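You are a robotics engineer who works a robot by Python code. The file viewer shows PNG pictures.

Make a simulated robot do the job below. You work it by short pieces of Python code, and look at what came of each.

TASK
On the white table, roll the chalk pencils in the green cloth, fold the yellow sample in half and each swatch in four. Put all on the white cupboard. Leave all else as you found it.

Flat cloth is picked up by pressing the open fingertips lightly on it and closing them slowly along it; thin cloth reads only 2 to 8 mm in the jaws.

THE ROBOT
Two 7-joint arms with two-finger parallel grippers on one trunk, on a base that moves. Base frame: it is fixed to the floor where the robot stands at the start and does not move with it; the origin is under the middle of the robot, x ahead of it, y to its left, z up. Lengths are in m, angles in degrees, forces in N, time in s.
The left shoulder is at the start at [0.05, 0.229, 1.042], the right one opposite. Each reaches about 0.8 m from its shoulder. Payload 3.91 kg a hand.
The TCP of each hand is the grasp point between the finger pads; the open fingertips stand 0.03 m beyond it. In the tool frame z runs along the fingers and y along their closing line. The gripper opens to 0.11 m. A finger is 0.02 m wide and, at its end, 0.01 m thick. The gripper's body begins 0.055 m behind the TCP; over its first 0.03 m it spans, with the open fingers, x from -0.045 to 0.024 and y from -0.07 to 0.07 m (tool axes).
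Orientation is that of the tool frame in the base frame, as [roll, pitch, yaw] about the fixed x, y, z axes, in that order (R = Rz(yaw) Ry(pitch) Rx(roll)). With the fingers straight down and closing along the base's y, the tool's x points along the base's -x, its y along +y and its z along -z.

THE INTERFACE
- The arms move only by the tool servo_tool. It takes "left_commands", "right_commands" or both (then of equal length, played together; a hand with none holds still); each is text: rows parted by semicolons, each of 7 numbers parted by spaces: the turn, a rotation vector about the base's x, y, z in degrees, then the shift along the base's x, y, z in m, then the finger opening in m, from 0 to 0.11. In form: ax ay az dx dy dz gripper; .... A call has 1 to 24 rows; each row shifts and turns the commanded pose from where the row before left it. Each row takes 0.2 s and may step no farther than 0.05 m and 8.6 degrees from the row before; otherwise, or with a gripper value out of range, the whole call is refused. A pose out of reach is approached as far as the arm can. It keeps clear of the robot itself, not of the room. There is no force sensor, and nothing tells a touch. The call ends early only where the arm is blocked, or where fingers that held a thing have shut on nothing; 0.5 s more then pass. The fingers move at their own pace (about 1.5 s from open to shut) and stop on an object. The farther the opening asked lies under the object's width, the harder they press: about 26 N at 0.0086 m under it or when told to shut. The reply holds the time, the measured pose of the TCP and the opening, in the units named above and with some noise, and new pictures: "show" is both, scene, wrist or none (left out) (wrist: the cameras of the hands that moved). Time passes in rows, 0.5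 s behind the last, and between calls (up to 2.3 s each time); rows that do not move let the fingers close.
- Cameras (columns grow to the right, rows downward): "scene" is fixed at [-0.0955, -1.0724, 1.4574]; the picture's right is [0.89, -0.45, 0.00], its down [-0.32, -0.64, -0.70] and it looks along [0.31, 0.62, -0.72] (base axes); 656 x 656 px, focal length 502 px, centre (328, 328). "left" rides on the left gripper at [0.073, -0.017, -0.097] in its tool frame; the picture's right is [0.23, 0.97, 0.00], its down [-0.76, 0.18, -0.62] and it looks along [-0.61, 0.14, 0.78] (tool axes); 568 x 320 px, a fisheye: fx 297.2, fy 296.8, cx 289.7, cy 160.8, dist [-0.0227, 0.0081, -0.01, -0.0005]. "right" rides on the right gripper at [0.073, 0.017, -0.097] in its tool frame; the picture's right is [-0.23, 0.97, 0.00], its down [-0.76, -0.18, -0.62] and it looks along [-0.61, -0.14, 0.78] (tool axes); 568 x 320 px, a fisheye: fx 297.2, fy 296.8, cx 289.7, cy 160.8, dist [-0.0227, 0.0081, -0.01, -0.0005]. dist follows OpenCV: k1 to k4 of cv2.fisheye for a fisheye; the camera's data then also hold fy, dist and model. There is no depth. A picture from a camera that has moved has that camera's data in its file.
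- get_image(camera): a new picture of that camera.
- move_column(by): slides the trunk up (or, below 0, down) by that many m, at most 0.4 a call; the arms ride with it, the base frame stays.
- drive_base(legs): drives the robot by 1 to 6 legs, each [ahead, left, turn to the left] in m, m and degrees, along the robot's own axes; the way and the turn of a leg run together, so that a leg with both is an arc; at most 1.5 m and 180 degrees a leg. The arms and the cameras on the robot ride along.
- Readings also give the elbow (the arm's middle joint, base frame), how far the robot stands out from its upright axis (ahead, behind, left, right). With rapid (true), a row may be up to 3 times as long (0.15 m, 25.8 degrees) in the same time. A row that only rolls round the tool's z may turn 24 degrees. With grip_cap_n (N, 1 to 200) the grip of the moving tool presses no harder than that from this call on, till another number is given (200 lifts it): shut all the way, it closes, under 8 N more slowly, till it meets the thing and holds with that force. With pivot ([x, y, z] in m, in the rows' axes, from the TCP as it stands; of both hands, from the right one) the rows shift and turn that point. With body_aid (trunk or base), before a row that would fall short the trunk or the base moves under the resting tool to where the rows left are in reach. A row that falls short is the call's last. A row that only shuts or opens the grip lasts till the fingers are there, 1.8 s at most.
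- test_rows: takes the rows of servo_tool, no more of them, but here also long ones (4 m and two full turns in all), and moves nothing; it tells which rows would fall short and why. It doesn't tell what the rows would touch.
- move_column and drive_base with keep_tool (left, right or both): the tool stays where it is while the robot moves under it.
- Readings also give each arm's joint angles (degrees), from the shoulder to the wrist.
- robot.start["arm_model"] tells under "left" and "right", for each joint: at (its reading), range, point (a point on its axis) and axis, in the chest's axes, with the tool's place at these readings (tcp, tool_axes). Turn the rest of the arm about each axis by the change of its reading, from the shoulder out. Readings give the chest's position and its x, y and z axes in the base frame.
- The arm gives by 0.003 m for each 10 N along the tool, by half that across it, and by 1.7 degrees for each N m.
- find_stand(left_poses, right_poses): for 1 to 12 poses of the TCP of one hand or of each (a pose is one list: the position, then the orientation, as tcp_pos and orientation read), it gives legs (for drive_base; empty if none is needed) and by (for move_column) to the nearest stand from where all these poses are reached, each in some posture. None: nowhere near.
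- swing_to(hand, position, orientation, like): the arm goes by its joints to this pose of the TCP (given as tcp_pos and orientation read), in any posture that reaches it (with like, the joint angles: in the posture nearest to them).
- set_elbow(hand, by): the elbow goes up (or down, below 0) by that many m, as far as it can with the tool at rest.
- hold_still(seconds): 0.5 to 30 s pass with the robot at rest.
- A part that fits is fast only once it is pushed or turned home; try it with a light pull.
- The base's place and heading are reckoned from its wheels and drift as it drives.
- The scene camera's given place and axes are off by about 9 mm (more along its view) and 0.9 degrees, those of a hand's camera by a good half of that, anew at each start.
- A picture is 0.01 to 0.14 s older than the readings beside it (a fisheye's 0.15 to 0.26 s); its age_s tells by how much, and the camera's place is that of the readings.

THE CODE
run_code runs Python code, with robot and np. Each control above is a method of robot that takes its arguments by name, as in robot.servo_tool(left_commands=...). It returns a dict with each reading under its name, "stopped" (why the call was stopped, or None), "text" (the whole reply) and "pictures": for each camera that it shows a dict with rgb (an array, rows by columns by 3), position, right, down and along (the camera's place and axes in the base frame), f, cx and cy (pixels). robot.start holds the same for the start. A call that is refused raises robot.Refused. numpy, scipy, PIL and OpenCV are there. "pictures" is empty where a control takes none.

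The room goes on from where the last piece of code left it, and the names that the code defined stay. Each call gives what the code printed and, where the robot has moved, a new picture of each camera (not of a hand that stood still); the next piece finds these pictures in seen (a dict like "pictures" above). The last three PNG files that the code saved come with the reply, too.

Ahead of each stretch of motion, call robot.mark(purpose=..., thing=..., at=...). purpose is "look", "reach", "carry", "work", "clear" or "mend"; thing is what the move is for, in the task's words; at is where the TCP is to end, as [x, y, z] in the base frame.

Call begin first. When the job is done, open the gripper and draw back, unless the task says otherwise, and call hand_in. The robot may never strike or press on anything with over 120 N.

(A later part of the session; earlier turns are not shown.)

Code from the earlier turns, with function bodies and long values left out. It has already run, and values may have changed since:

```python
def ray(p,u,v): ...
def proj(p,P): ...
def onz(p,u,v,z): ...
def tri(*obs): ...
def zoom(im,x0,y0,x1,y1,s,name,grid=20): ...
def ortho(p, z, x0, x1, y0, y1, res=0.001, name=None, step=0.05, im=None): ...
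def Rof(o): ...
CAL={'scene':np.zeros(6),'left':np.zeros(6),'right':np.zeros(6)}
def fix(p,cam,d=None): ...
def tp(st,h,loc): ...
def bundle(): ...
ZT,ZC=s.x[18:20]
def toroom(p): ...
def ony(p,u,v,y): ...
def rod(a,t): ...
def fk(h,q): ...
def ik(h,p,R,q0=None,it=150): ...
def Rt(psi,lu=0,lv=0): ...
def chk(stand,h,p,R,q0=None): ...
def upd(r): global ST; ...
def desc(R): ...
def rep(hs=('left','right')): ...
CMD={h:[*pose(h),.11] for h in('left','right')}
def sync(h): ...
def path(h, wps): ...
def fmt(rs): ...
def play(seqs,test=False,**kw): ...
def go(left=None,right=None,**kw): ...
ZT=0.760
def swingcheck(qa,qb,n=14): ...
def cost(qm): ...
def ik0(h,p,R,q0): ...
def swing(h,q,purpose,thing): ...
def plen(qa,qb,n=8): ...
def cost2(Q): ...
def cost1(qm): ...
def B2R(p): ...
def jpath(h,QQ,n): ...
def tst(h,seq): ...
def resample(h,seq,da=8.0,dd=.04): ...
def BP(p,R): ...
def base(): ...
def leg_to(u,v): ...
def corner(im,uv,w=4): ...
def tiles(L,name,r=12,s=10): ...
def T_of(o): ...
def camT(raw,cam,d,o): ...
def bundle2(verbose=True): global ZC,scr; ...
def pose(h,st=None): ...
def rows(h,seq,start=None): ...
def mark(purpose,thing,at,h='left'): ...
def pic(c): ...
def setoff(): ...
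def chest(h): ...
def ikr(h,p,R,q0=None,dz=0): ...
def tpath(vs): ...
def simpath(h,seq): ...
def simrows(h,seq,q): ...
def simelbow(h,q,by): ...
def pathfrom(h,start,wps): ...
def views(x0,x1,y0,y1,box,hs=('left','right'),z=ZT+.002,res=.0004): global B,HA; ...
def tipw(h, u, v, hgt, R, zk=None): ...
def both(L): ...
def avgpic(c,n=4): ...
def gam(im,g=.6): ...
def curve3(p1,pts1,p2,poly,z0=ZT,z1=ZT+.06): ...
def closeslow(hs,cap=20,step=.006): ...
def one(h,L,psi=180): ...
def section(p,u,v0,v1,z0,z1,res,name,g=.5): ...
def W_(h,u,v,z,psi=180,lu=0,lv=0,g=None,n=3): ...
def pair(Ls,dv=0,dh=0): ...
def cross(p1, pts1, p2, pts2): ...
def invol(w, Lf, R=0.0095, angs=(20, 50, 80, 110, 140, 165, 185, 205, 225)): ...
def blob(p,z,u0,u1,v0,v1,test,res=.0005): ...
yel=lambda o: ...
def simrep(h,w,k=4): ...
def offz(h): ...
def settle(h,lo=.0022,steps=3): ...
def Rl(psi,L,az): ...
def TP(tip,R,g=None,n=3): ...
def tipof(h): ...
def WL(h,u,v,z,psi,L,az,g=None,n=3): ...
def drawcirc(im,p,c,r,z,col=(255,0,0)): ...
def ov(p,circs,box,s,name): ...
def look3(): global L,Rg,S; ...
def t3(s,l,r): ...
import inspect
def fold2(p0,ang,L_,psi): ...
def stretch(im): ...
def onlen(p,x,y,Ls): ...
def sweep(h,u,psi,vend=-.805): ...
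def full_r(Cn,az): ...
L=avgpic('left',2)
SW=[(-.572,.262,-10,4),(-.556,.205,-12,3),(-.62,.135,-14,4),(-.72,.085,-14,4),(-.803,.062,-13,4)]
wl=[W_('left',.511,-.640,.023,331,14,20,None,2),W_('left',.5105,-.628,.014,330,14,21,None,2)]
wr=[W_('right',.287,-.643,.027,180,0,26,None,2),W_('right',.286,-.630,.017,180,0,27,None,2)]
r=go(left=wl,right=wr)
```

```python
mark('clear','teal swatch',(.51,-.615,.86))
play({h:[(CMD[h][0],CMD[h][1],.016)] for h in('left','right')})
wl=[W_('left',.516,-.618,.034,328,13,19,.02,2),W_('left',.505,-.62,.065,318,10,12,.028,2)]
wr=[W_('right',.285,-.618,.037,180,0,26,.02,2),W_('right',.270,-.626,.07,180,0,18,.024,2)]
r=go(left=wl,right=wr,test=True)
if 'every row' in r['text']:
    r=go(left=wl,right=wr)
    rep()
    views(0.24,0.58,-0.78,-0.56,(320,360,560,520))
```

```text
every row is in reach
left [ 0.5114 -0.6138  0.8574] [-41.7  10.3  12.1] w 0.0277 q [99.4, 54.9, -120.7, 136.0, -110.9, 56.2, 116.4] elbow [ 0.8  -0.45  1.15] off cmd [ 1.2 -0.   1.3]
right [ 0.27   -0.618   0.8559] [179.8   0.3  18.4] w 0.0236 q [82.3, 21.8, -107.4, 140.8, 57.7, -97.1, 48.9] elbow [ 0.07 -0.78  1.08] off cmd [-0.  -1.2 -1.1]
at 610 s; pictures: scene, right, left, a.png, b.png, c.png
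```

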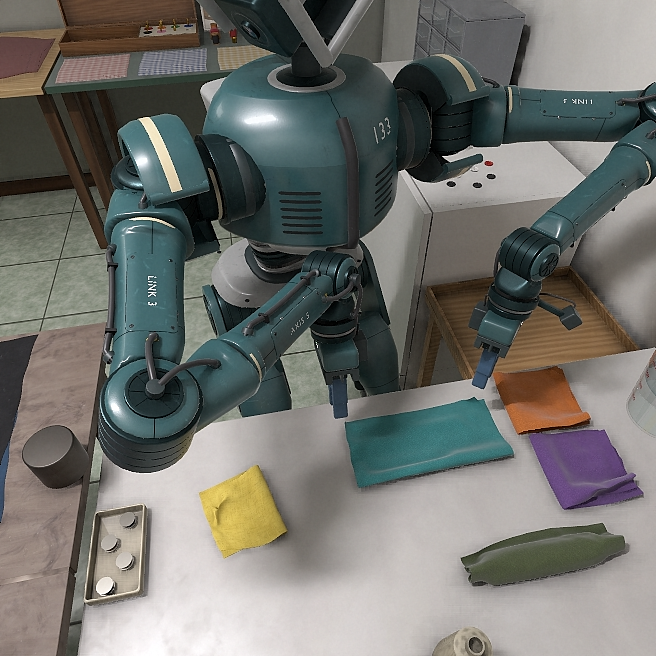

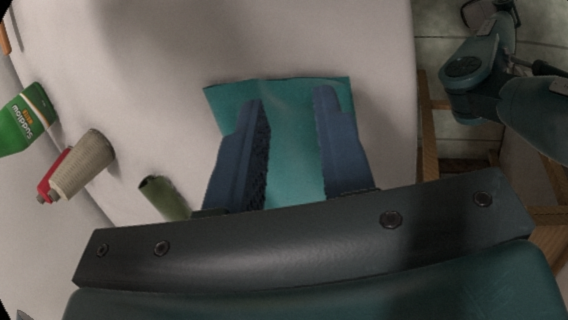

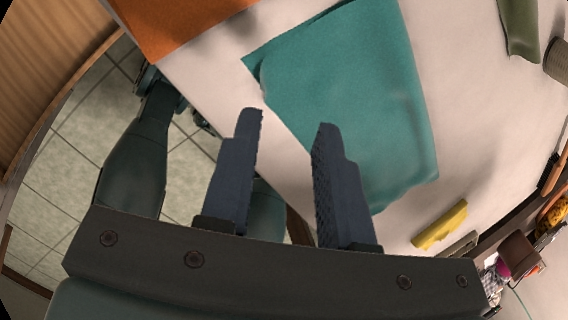

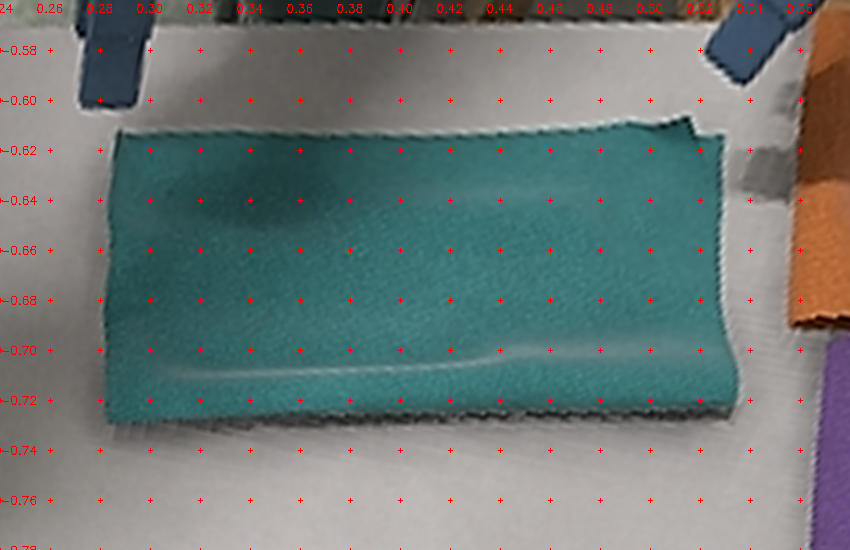

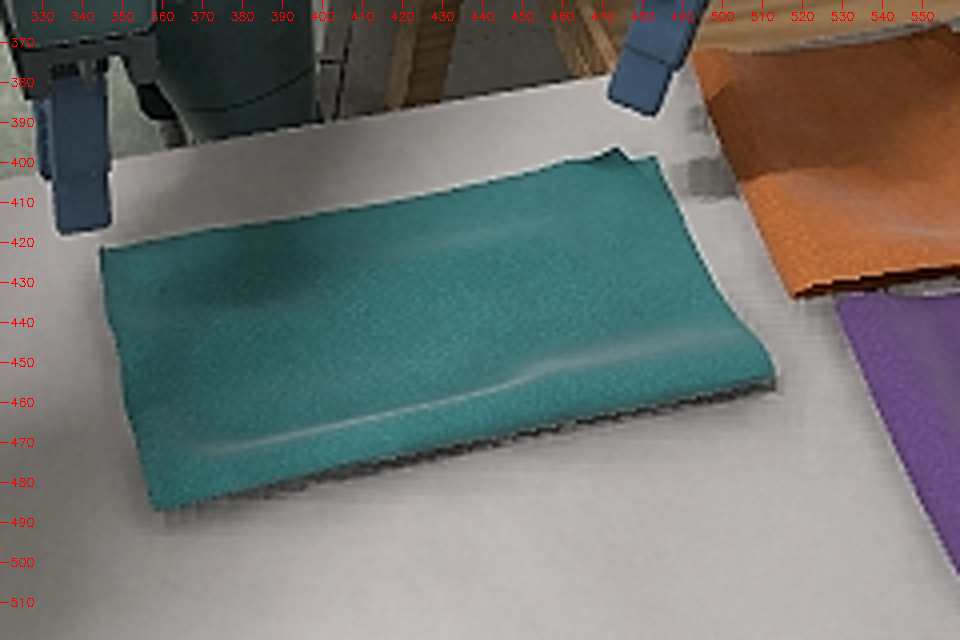

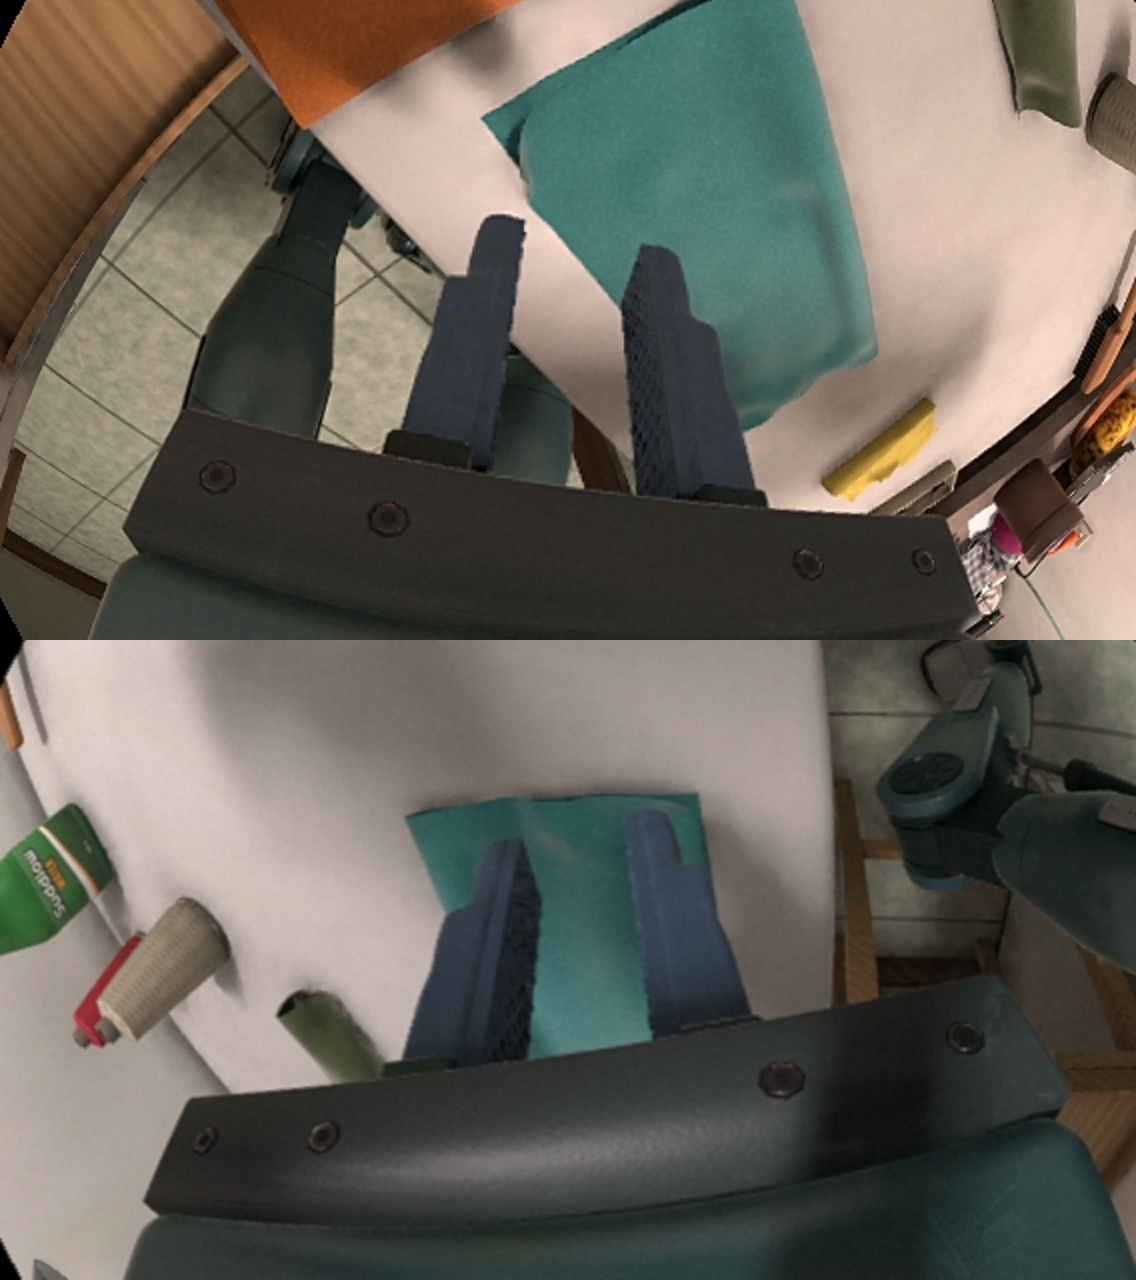

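```python
wl=[W_('left',.44,-.635,.07,302,6,7,.036,3),W_('left',.345,-.662,.058,279,1,2,.042,4),W_('left',.301,-.671,.028,269,-1.5,0,.042,3)]
wr=[W_('right',.225,-.69,.09,180,0,6,.024,3),W_('right',.135,-.735,.115,180,0,-4,.024,4)]
r=go(left=wl,right=wr,test=True)
if 'every row' in r['text']:
    mark('reach','teal swatch',(.301,-.671,.82))
    r=go(left=wl,right=wr)
    rep()
    look3()
    ortho(L,ZT+.002,.24,.42,-.76,-.59,.0002,'a.png',.01)
    zoom(gam(L['rgb'],.7),220,0,420,240,4,'b.png',20)
    print(tipof('left'))
```

```text
every row is in reach
left [ 0.3019 -0.67    0.8215] [-91.   -1.7   0. ] w 0.0407 q [93.3, -1.5, -113.7, 101.8, -91.8, 67.8, 84.6] elbow [ 0.58 -0.64  1.13] off cmd [1.7 1.  1.3]
right [ 0.1347 -0.7389  0.9024] [179.9  -0.   -3.6] w 0.0236 q [91.4, 66.7, -98.6, 129.0, 89.4, -84.6, -10.3] elbow [-0.15 -0.69  1.12] off cmd [-0.3 -1.8 -1. ]
[ 0.3028 -0.6701  0.7915]
at 613 s; pictures: scene, right, left, a.png, b.png
```

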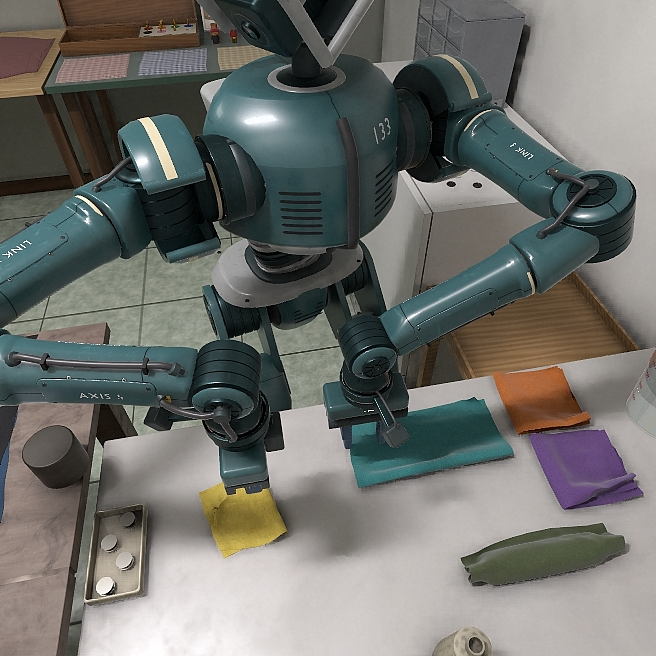

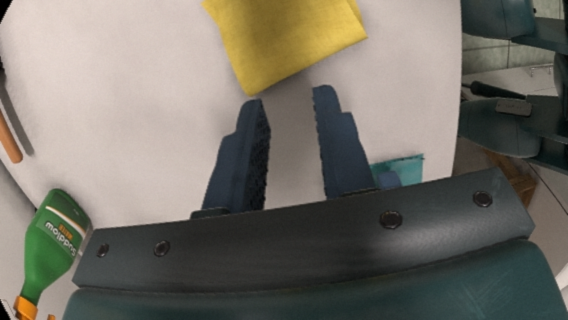

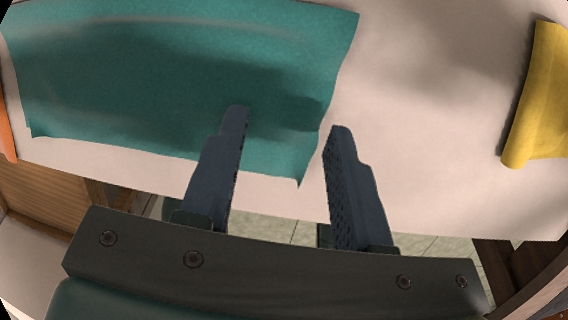

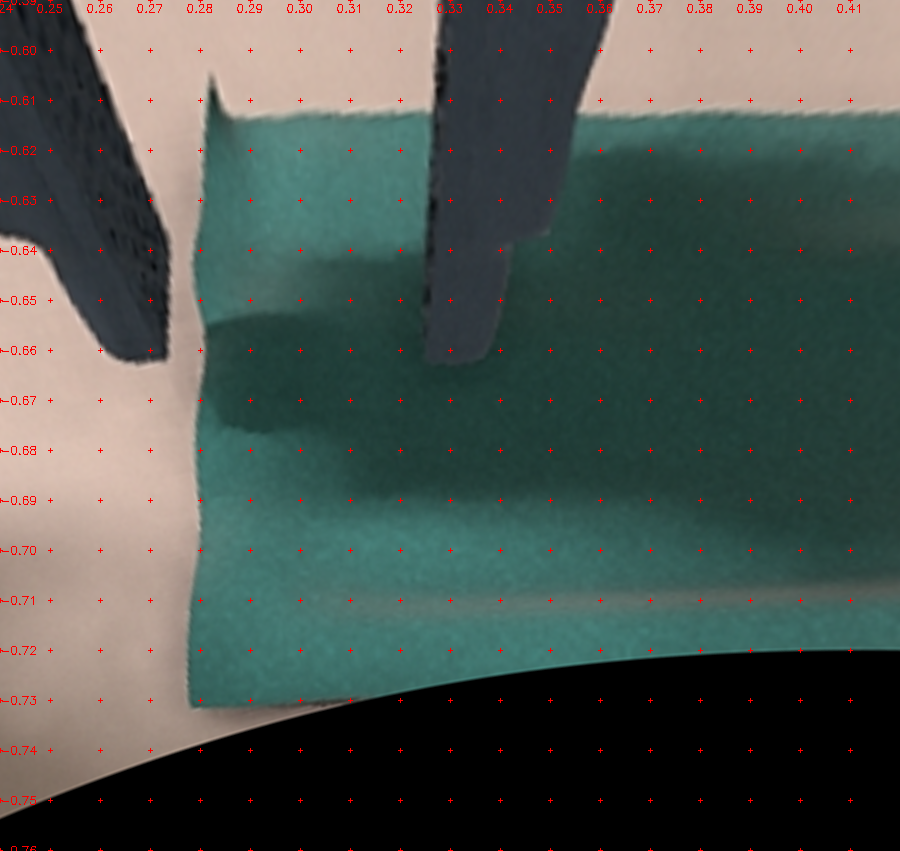

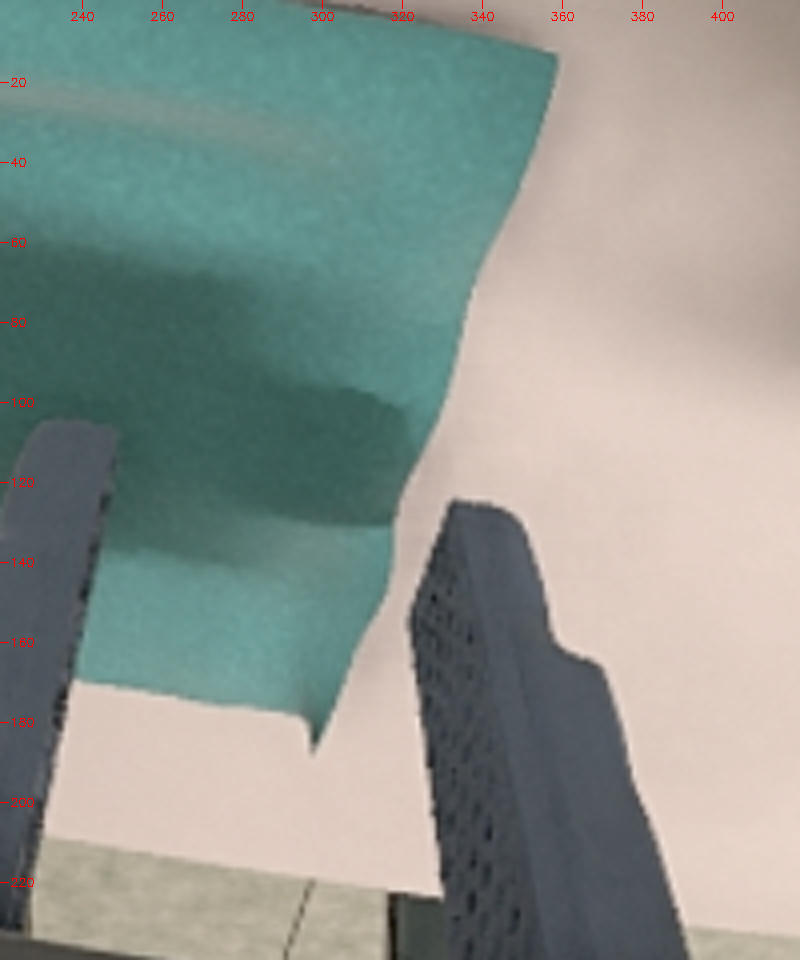

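```python
mark('reach','teal swatch',(.297,-.672,.793))
r=go(left=one('left',[(.297,-.672,.010,-1.5,0,.042,2),(.297,-.672,-.0016,-1.5,0,.042,2)],269))
rep(['left'])
L=pic('left');zoom(gam(L['rgb'],.7),200,0,420,240,4,'a.png',20)
```

```text
left [ 0.2977 -0.6714  0.7942] [-90.9  -1.9   0. ] w 0.041 q [90.1, -3.2, -116.1, 98.9, -94.4, 66.1, 84.8] elbow [ 0.57 -0.64  1.12] off cmd [1.5 0.6 3.6]
at 614 s; pictures: scene, left, a.png
```

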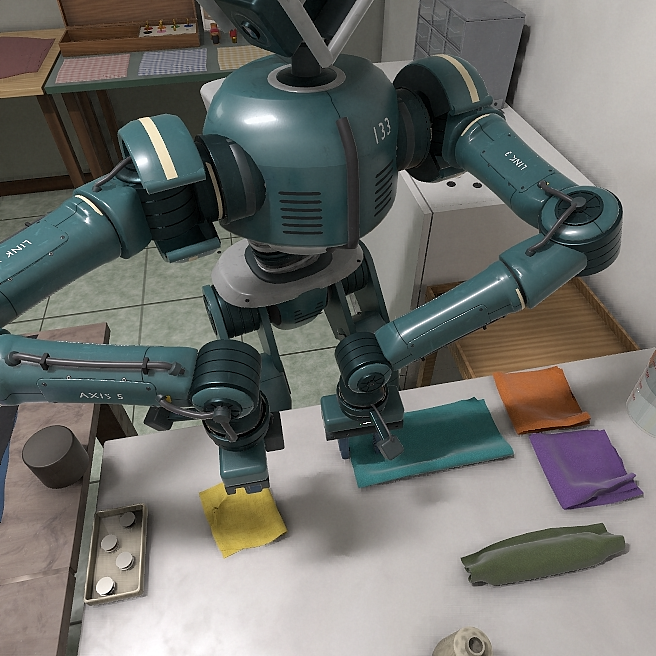

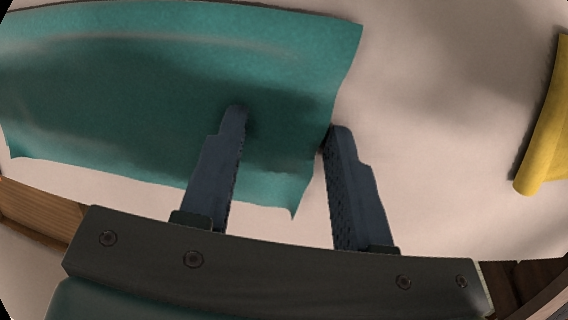

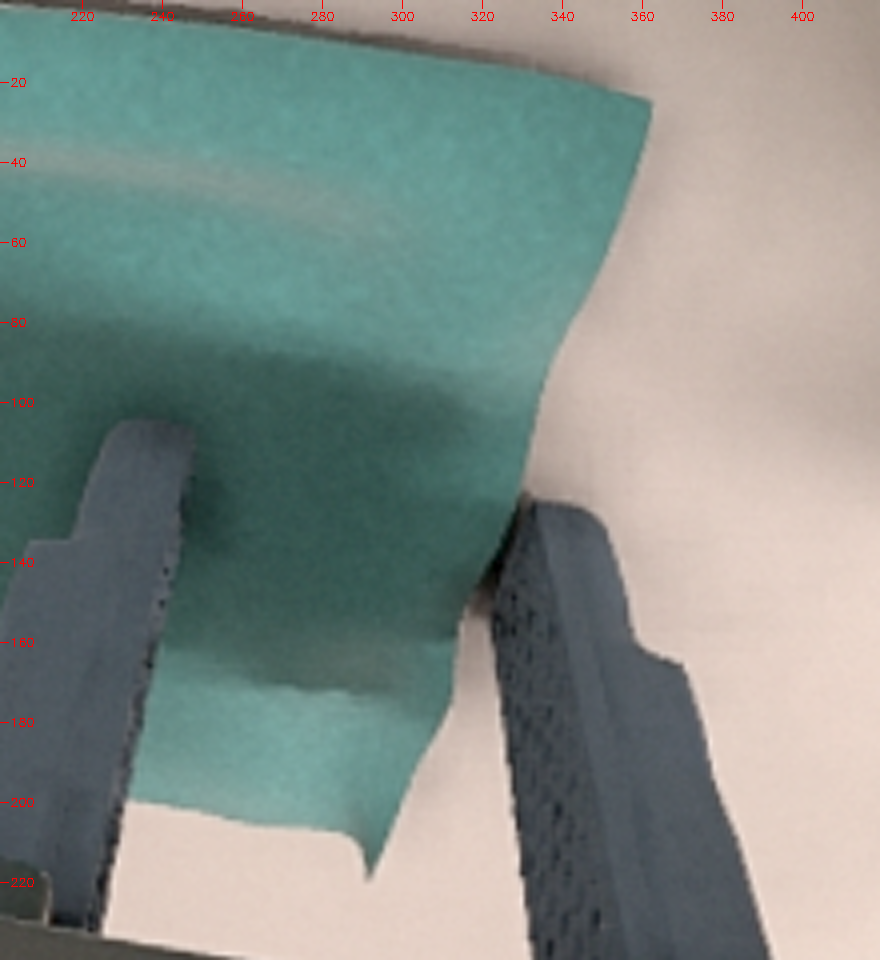

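```python
r=closeslow(['left'],20,.004)
rep(['left'])
views(0.24,0.58,-0.78,-0.56,(320,360,560,520),hs=('left',))
```

```text
left [ 0.297  -0.6717  0.7947] [-90.8  -1.6   0. ] w 0.0023 q [90.1, -3.1, -116.0, 98.9, -94.4, 65.9, 84.8] elbow [ 0.57 -0.64  1.11] off cmd [0.8 0.3 4.1]
at 618 s; pictures: scene, left, a.png, b.png, c.png
```

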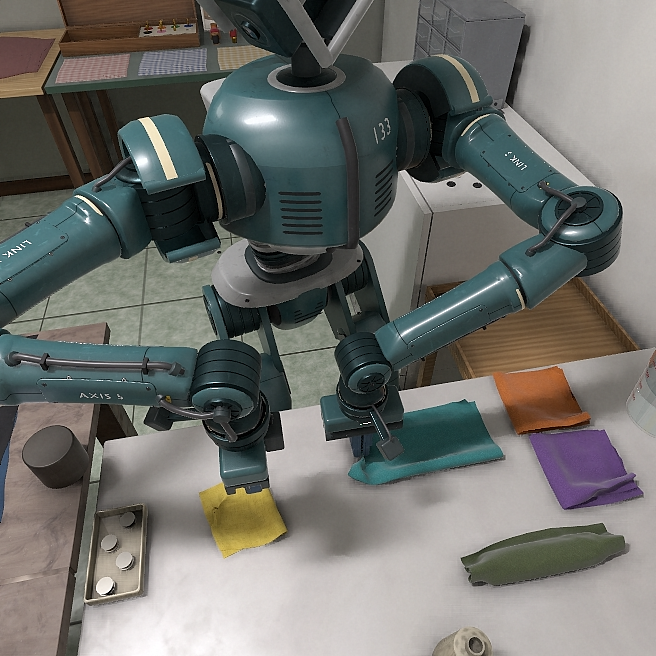

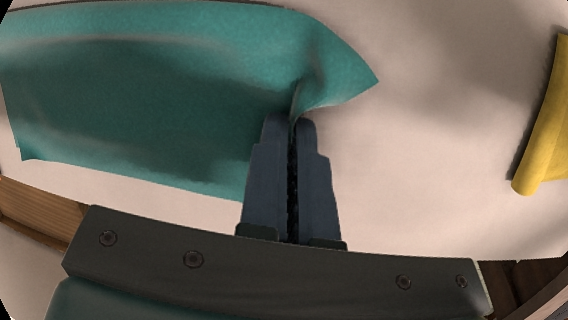

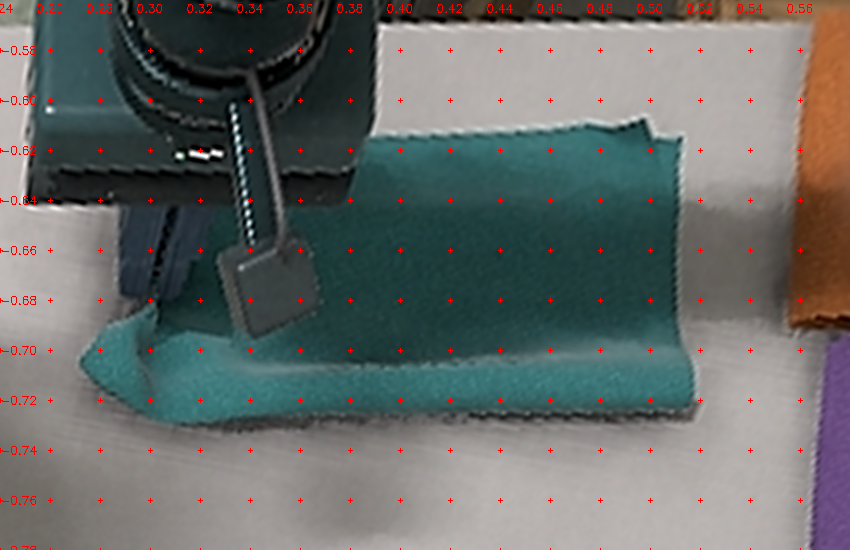

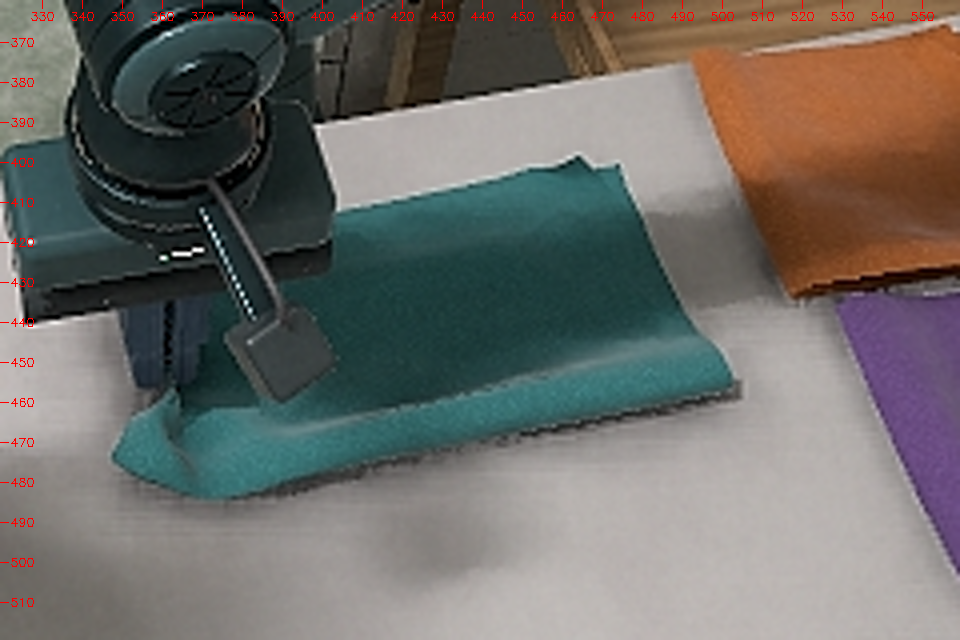

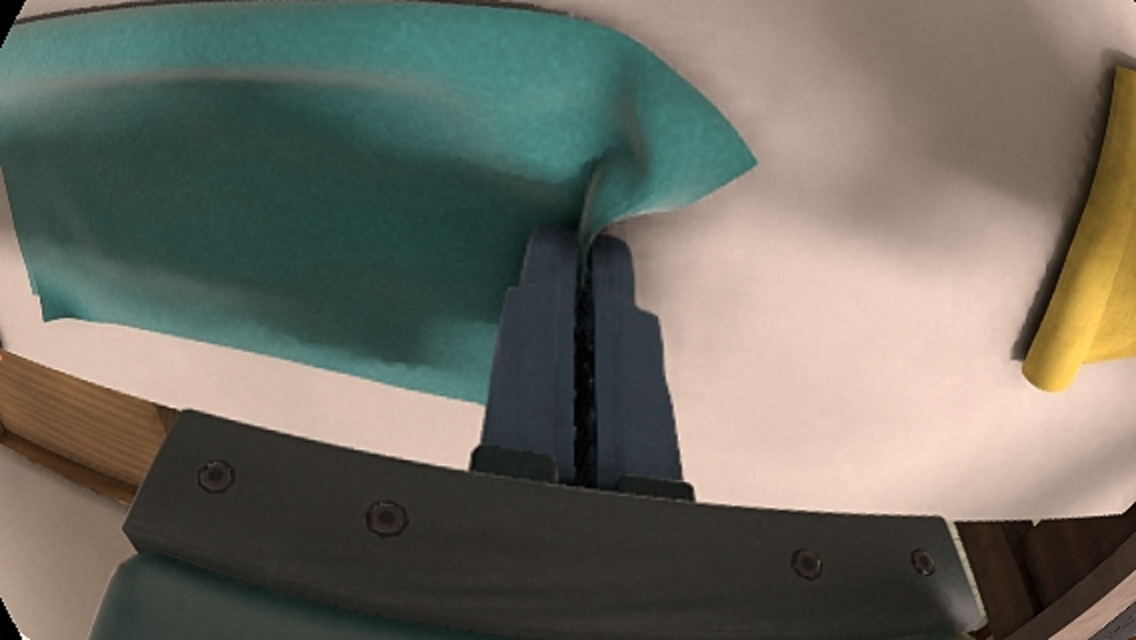

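```python
P0=(.297,-.672)
w=fold2(P0,.5,[(.004,.028,0,None,2),(.028,.062,3,None,3),(.072,.077,10,None,3),(.120,.065,20,None,3),(.155,.041,28,None,3)],270)
r=go(left=w,test=True)
if 'every row' in r['text']:
    mark('work','teal swatch',(.466,-.67,.83))
    r=go(left=w)
    rep(['left'])
    views(0.30,0.58,-0.78,-0.56,(360,360,560,510),hs=('left',))
```

```text
every row is in reach
left [ 0.4687 -0.67    0.8315] [-89.6  27.7   0.2] w 0.0023 q [86.1, 45.9, -109.2, 113.2, -80.3, 50.4, 41.9] elbow [ 0.78 -0.49  1.1 ] off cmd [2.6 0.5 1.8]
at 621 s; pictures: scene, left, a.png, b.png, c.png
```

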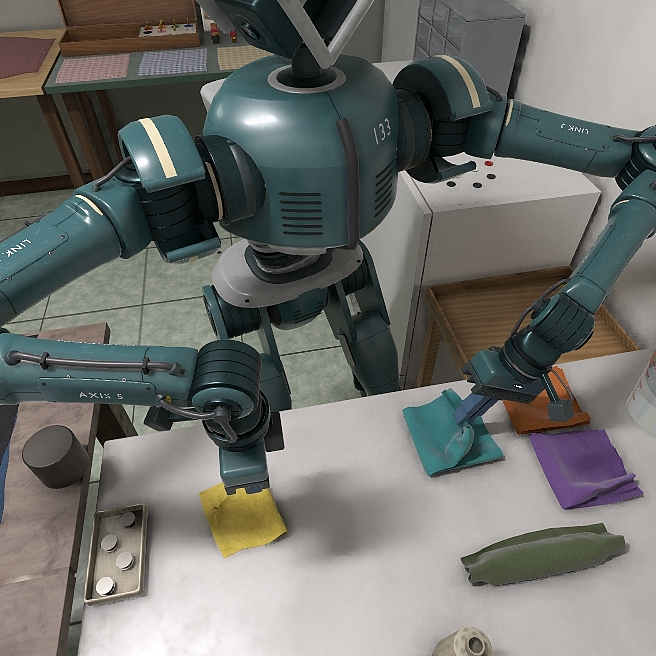

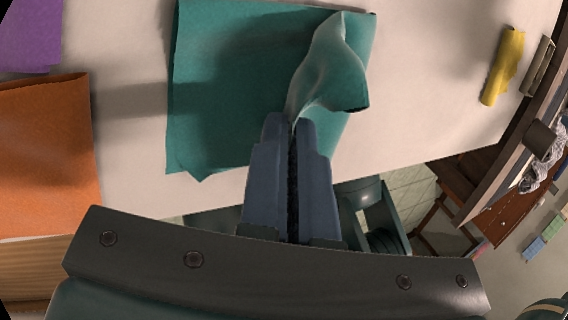

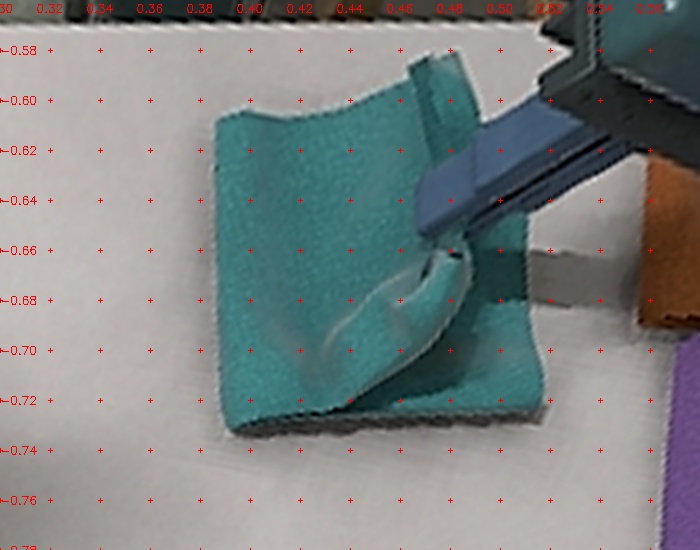

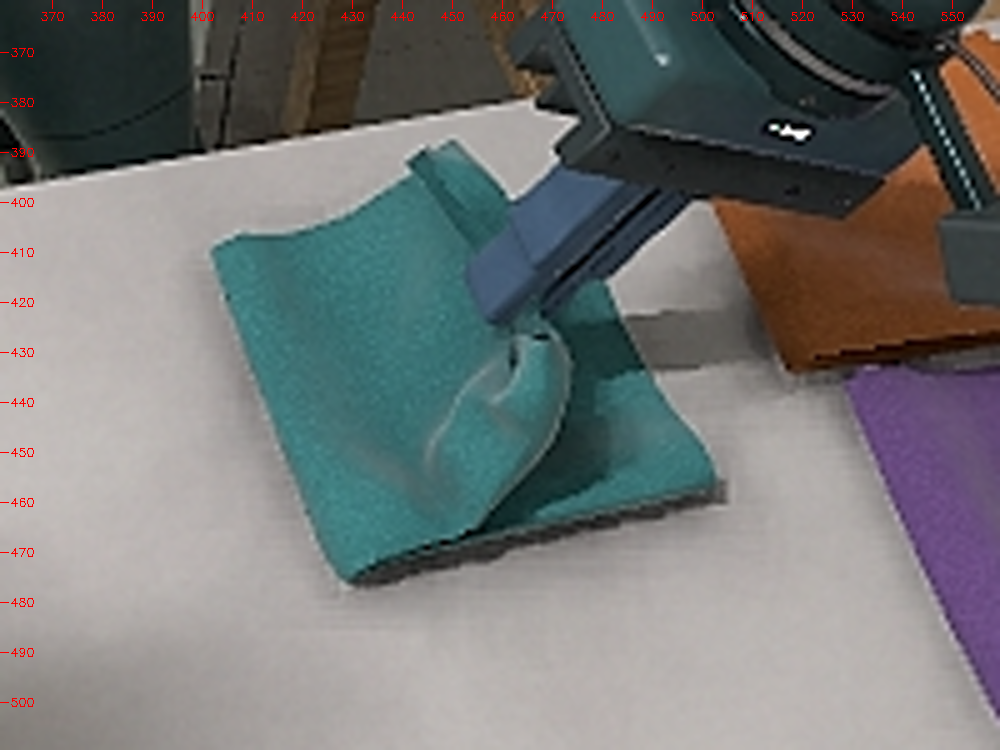

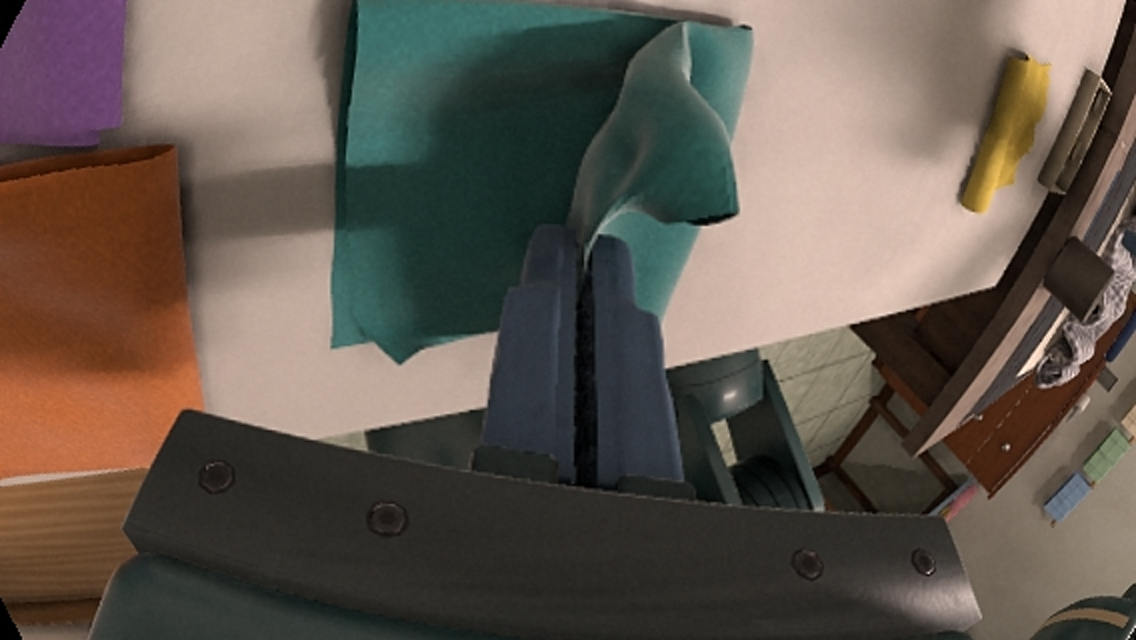

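```python
w=fold2(P0,.5,[(.169,.031,35,None,2),(.179,.022,41,None,2)],270)
r=go(left=w,test=True)
if 'every row' in r['text']:
    mark('work','teal swatch',(.496,-.67,.807))
    r=go(left=w)
    rep(['left'])
    views(0.30,0.58,-0.78,-0.56,(380,360,560,500),hs=('left',))
```

```text
every row is in reach
left [ 0.4973 -0.6703  0.8083] [-89.6  40.7   0.9] w 0.0023 q [75.1, 52.8, -103.3, 105.6, -64.4, 47.8, 16.8] elbow [ 0.79 -0.45  1.07] off cmd [ 1.7 -0.   1.4]
at 622 s; pictures: scene, left, a.png, b.png, c.png
```

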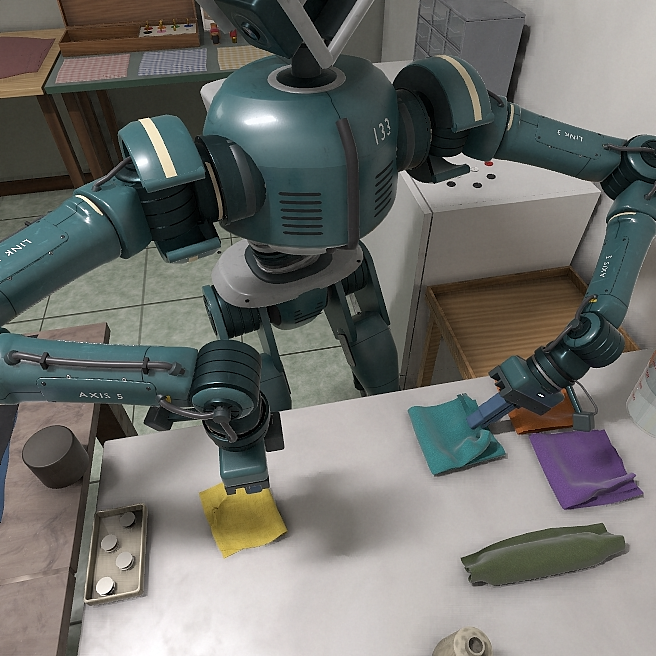

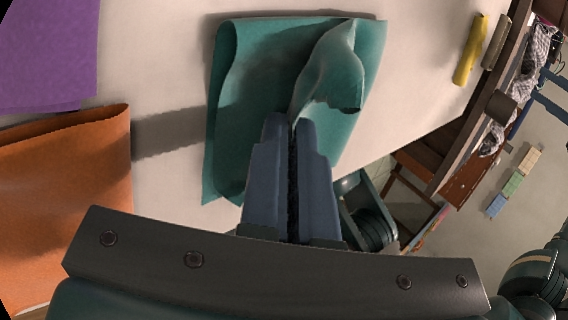

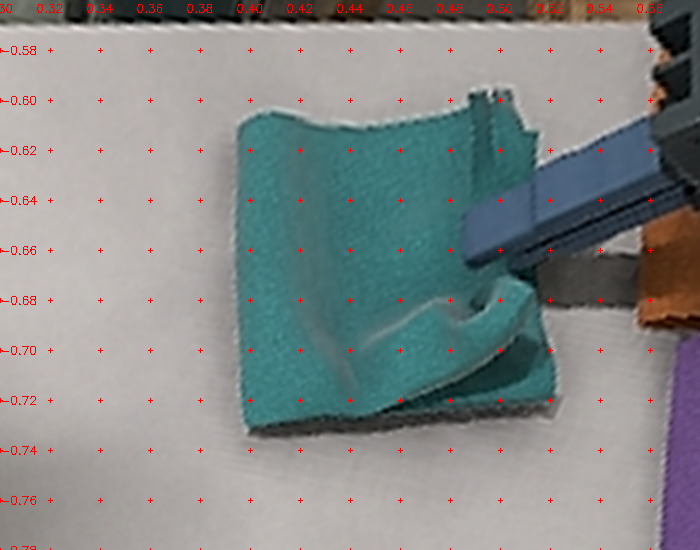

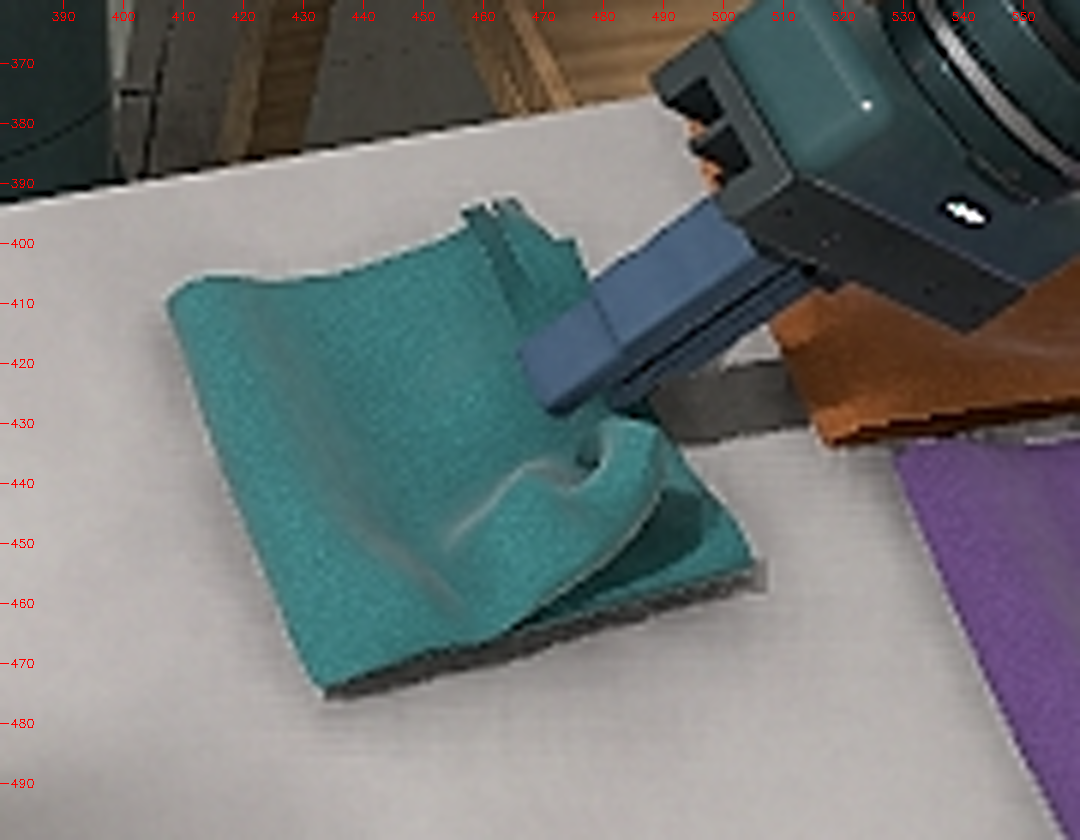

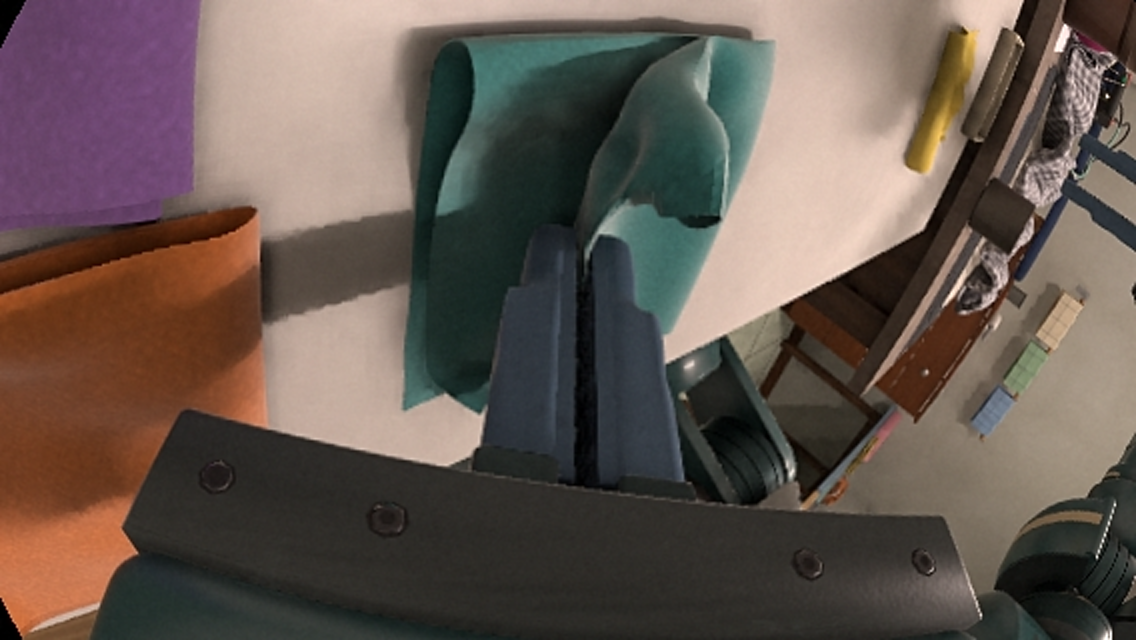

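```python
mark('clear','teal swatch',(.53,-.67,.85))
go(left=fold2(P0,.5,[(.183,.022,41,None,1)],270))
play({'left':[(CMD['left'][0],CMD['left'][1],.02)]})
w=fold2(P0,.5,[(.202,.036,39,.022,2),(.218,.064,28,.026,2)],270)
r=go(left=w)
rep(['left'])
views(0.34,0.58,-0.78,-0.56,(380,360,560,500),hs=('left',))
```

```text
left [ 0.5312 -0.6696  0.8542] [-89.8  27.8  -0. ] w 0.0266 q [87.5, 55.0, -106.4, 111.2, -73.2, 57.2, 29.8] elbow [ 0.8  -0.45  1.11] off cmd [2.1 0.4 1.5]
at 625 s; pictures: scene, left, a.png, b.png, c.png
```

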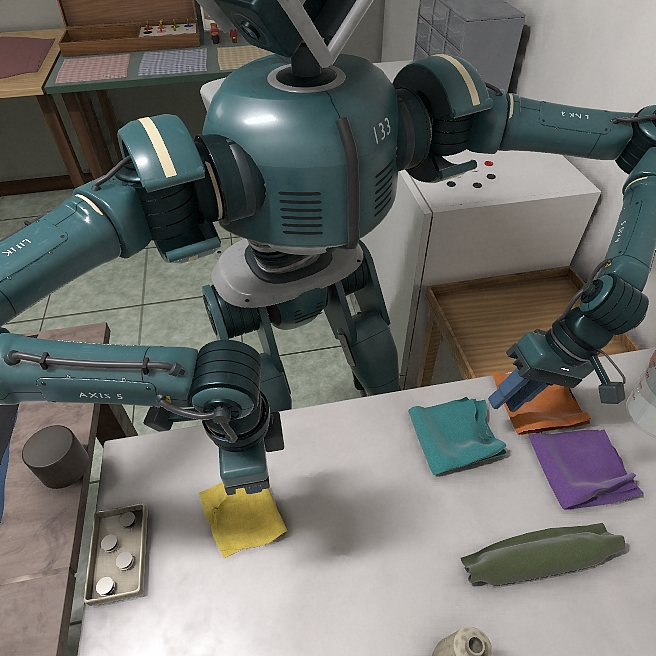

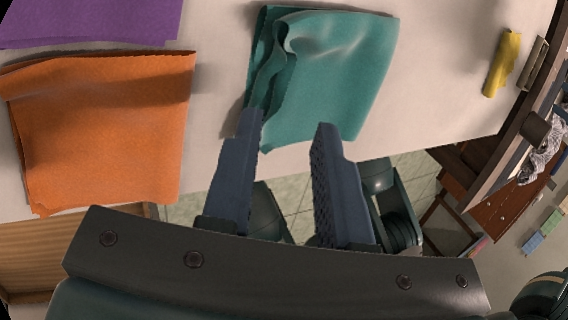

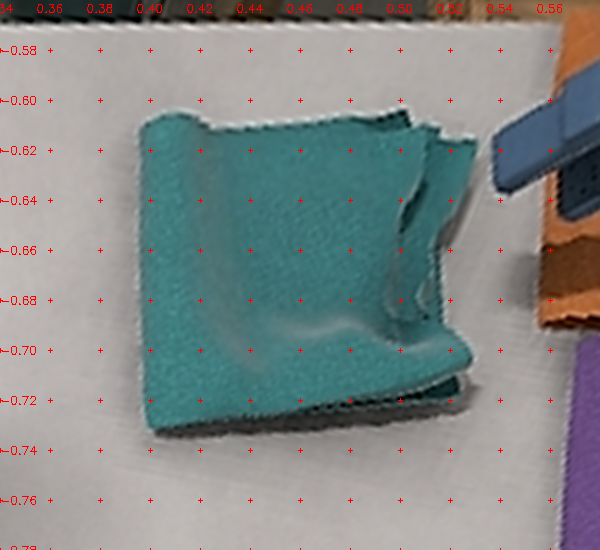

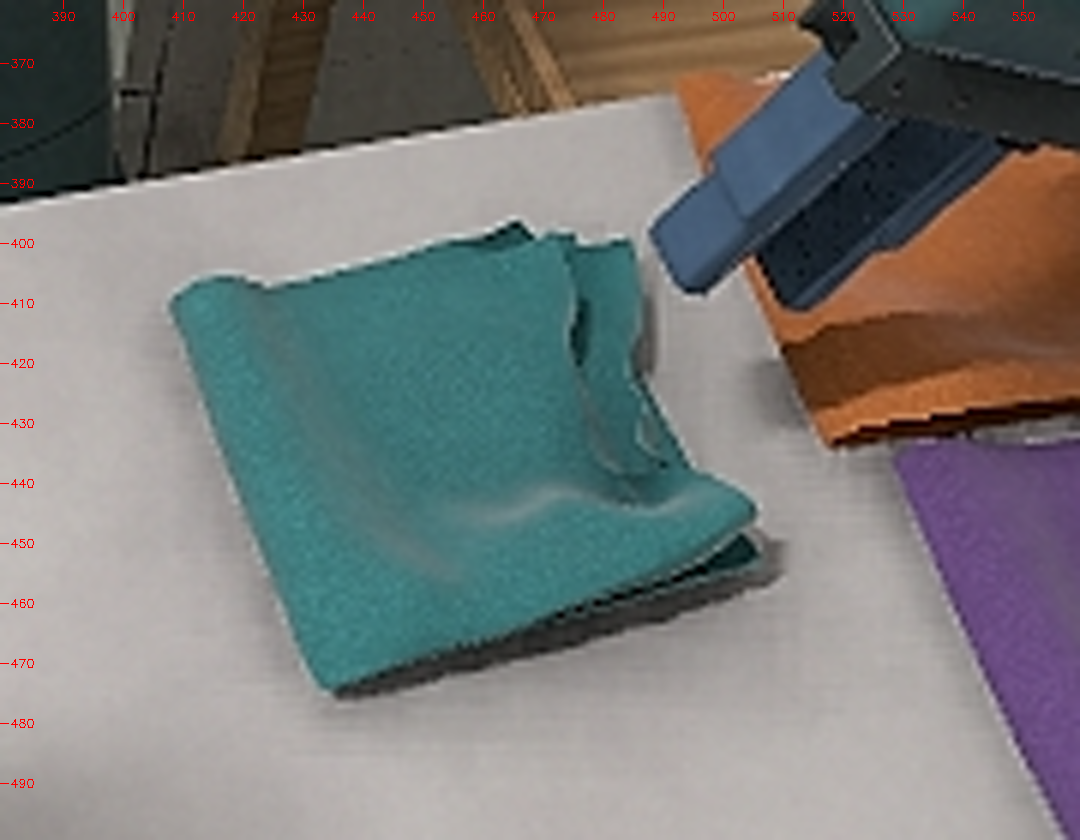

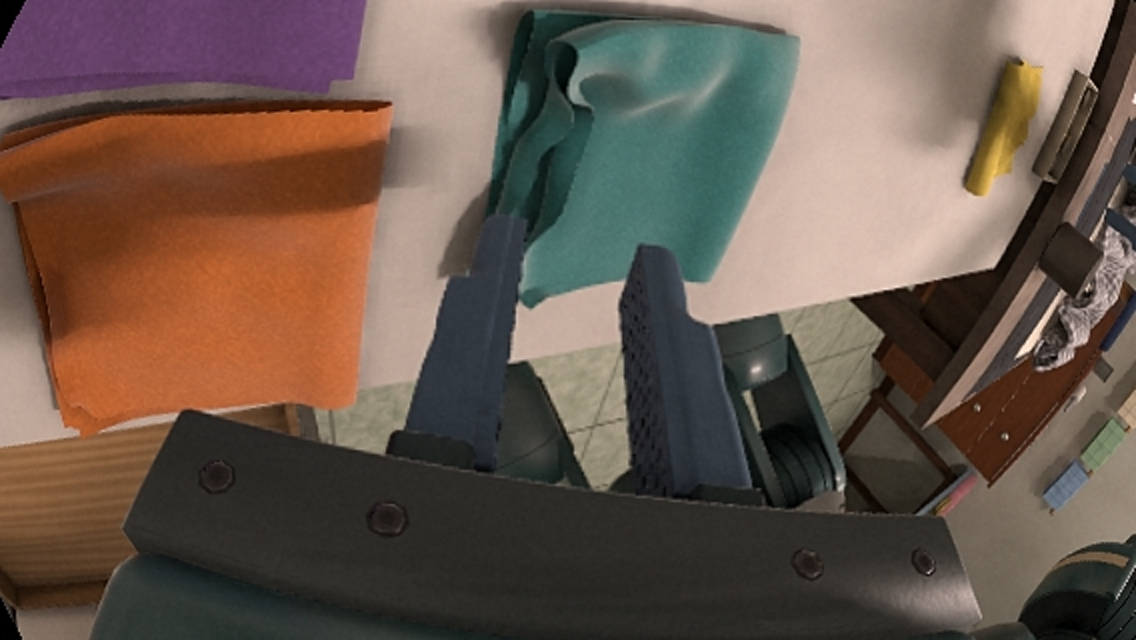

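```python
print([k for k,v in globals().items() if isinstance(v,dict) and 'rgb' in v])
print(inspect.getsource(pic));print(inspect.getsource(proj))
S=avgpic('scene',4)
ortho(S,ZC,.5,1.02,-.25,.5,.0008,'a.png',.05)
print(ZC)
```

```text
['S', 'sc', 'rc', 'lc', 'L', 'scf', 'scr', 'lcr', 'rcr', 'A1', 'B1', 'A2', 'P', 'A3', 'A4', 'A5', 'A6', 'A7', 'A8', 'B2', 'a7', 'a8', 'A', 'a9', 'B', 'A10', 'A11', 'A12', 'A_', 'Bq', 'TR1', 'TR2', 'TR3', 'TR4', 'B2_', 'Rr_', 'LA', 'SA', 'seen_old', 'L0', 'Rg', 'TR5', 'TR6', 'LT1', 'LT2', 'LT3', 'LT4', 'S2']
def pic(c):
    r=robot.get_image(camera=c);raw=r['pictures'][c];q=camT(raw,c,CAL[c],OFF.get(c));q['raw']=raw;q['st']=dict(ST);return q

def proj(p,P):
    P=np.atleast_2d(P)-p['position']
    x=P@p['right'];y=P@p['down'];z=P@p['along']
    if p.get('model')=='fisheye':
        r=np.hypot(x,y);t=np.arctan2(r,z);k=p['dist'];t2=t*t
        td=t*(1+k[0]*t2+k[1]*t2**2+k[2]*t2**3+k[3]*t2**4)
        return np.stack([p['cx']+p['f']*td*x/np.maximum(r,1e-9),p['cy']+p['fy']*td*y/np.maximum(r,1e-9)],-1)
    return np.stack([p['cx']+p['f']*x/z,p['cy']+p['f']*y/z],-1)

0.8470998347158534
at 625 s; pictures: a.png
```

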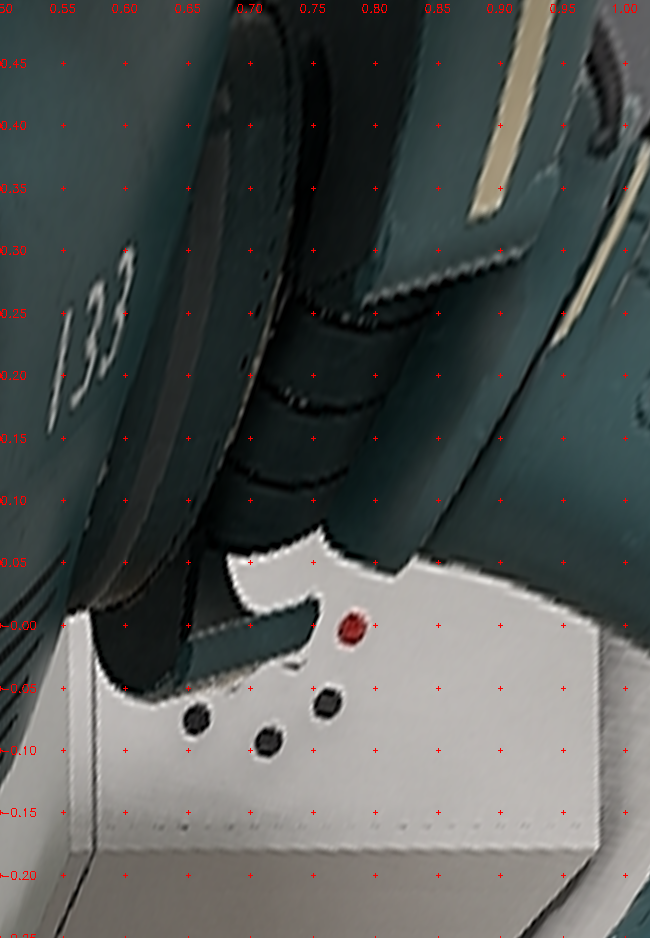

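```python
S0=camT(robot.start['pictures']['scene'],'scene',CAL['scene'],None)
ortho(S0,ZC,.45,1.05,-.25,.8,.001,'a.png',.05)
zoom(S0['rgb'],300,0,656,300,3,'b.png',20)
```

```text
at 625 s; pictures: a.png, b.png
```

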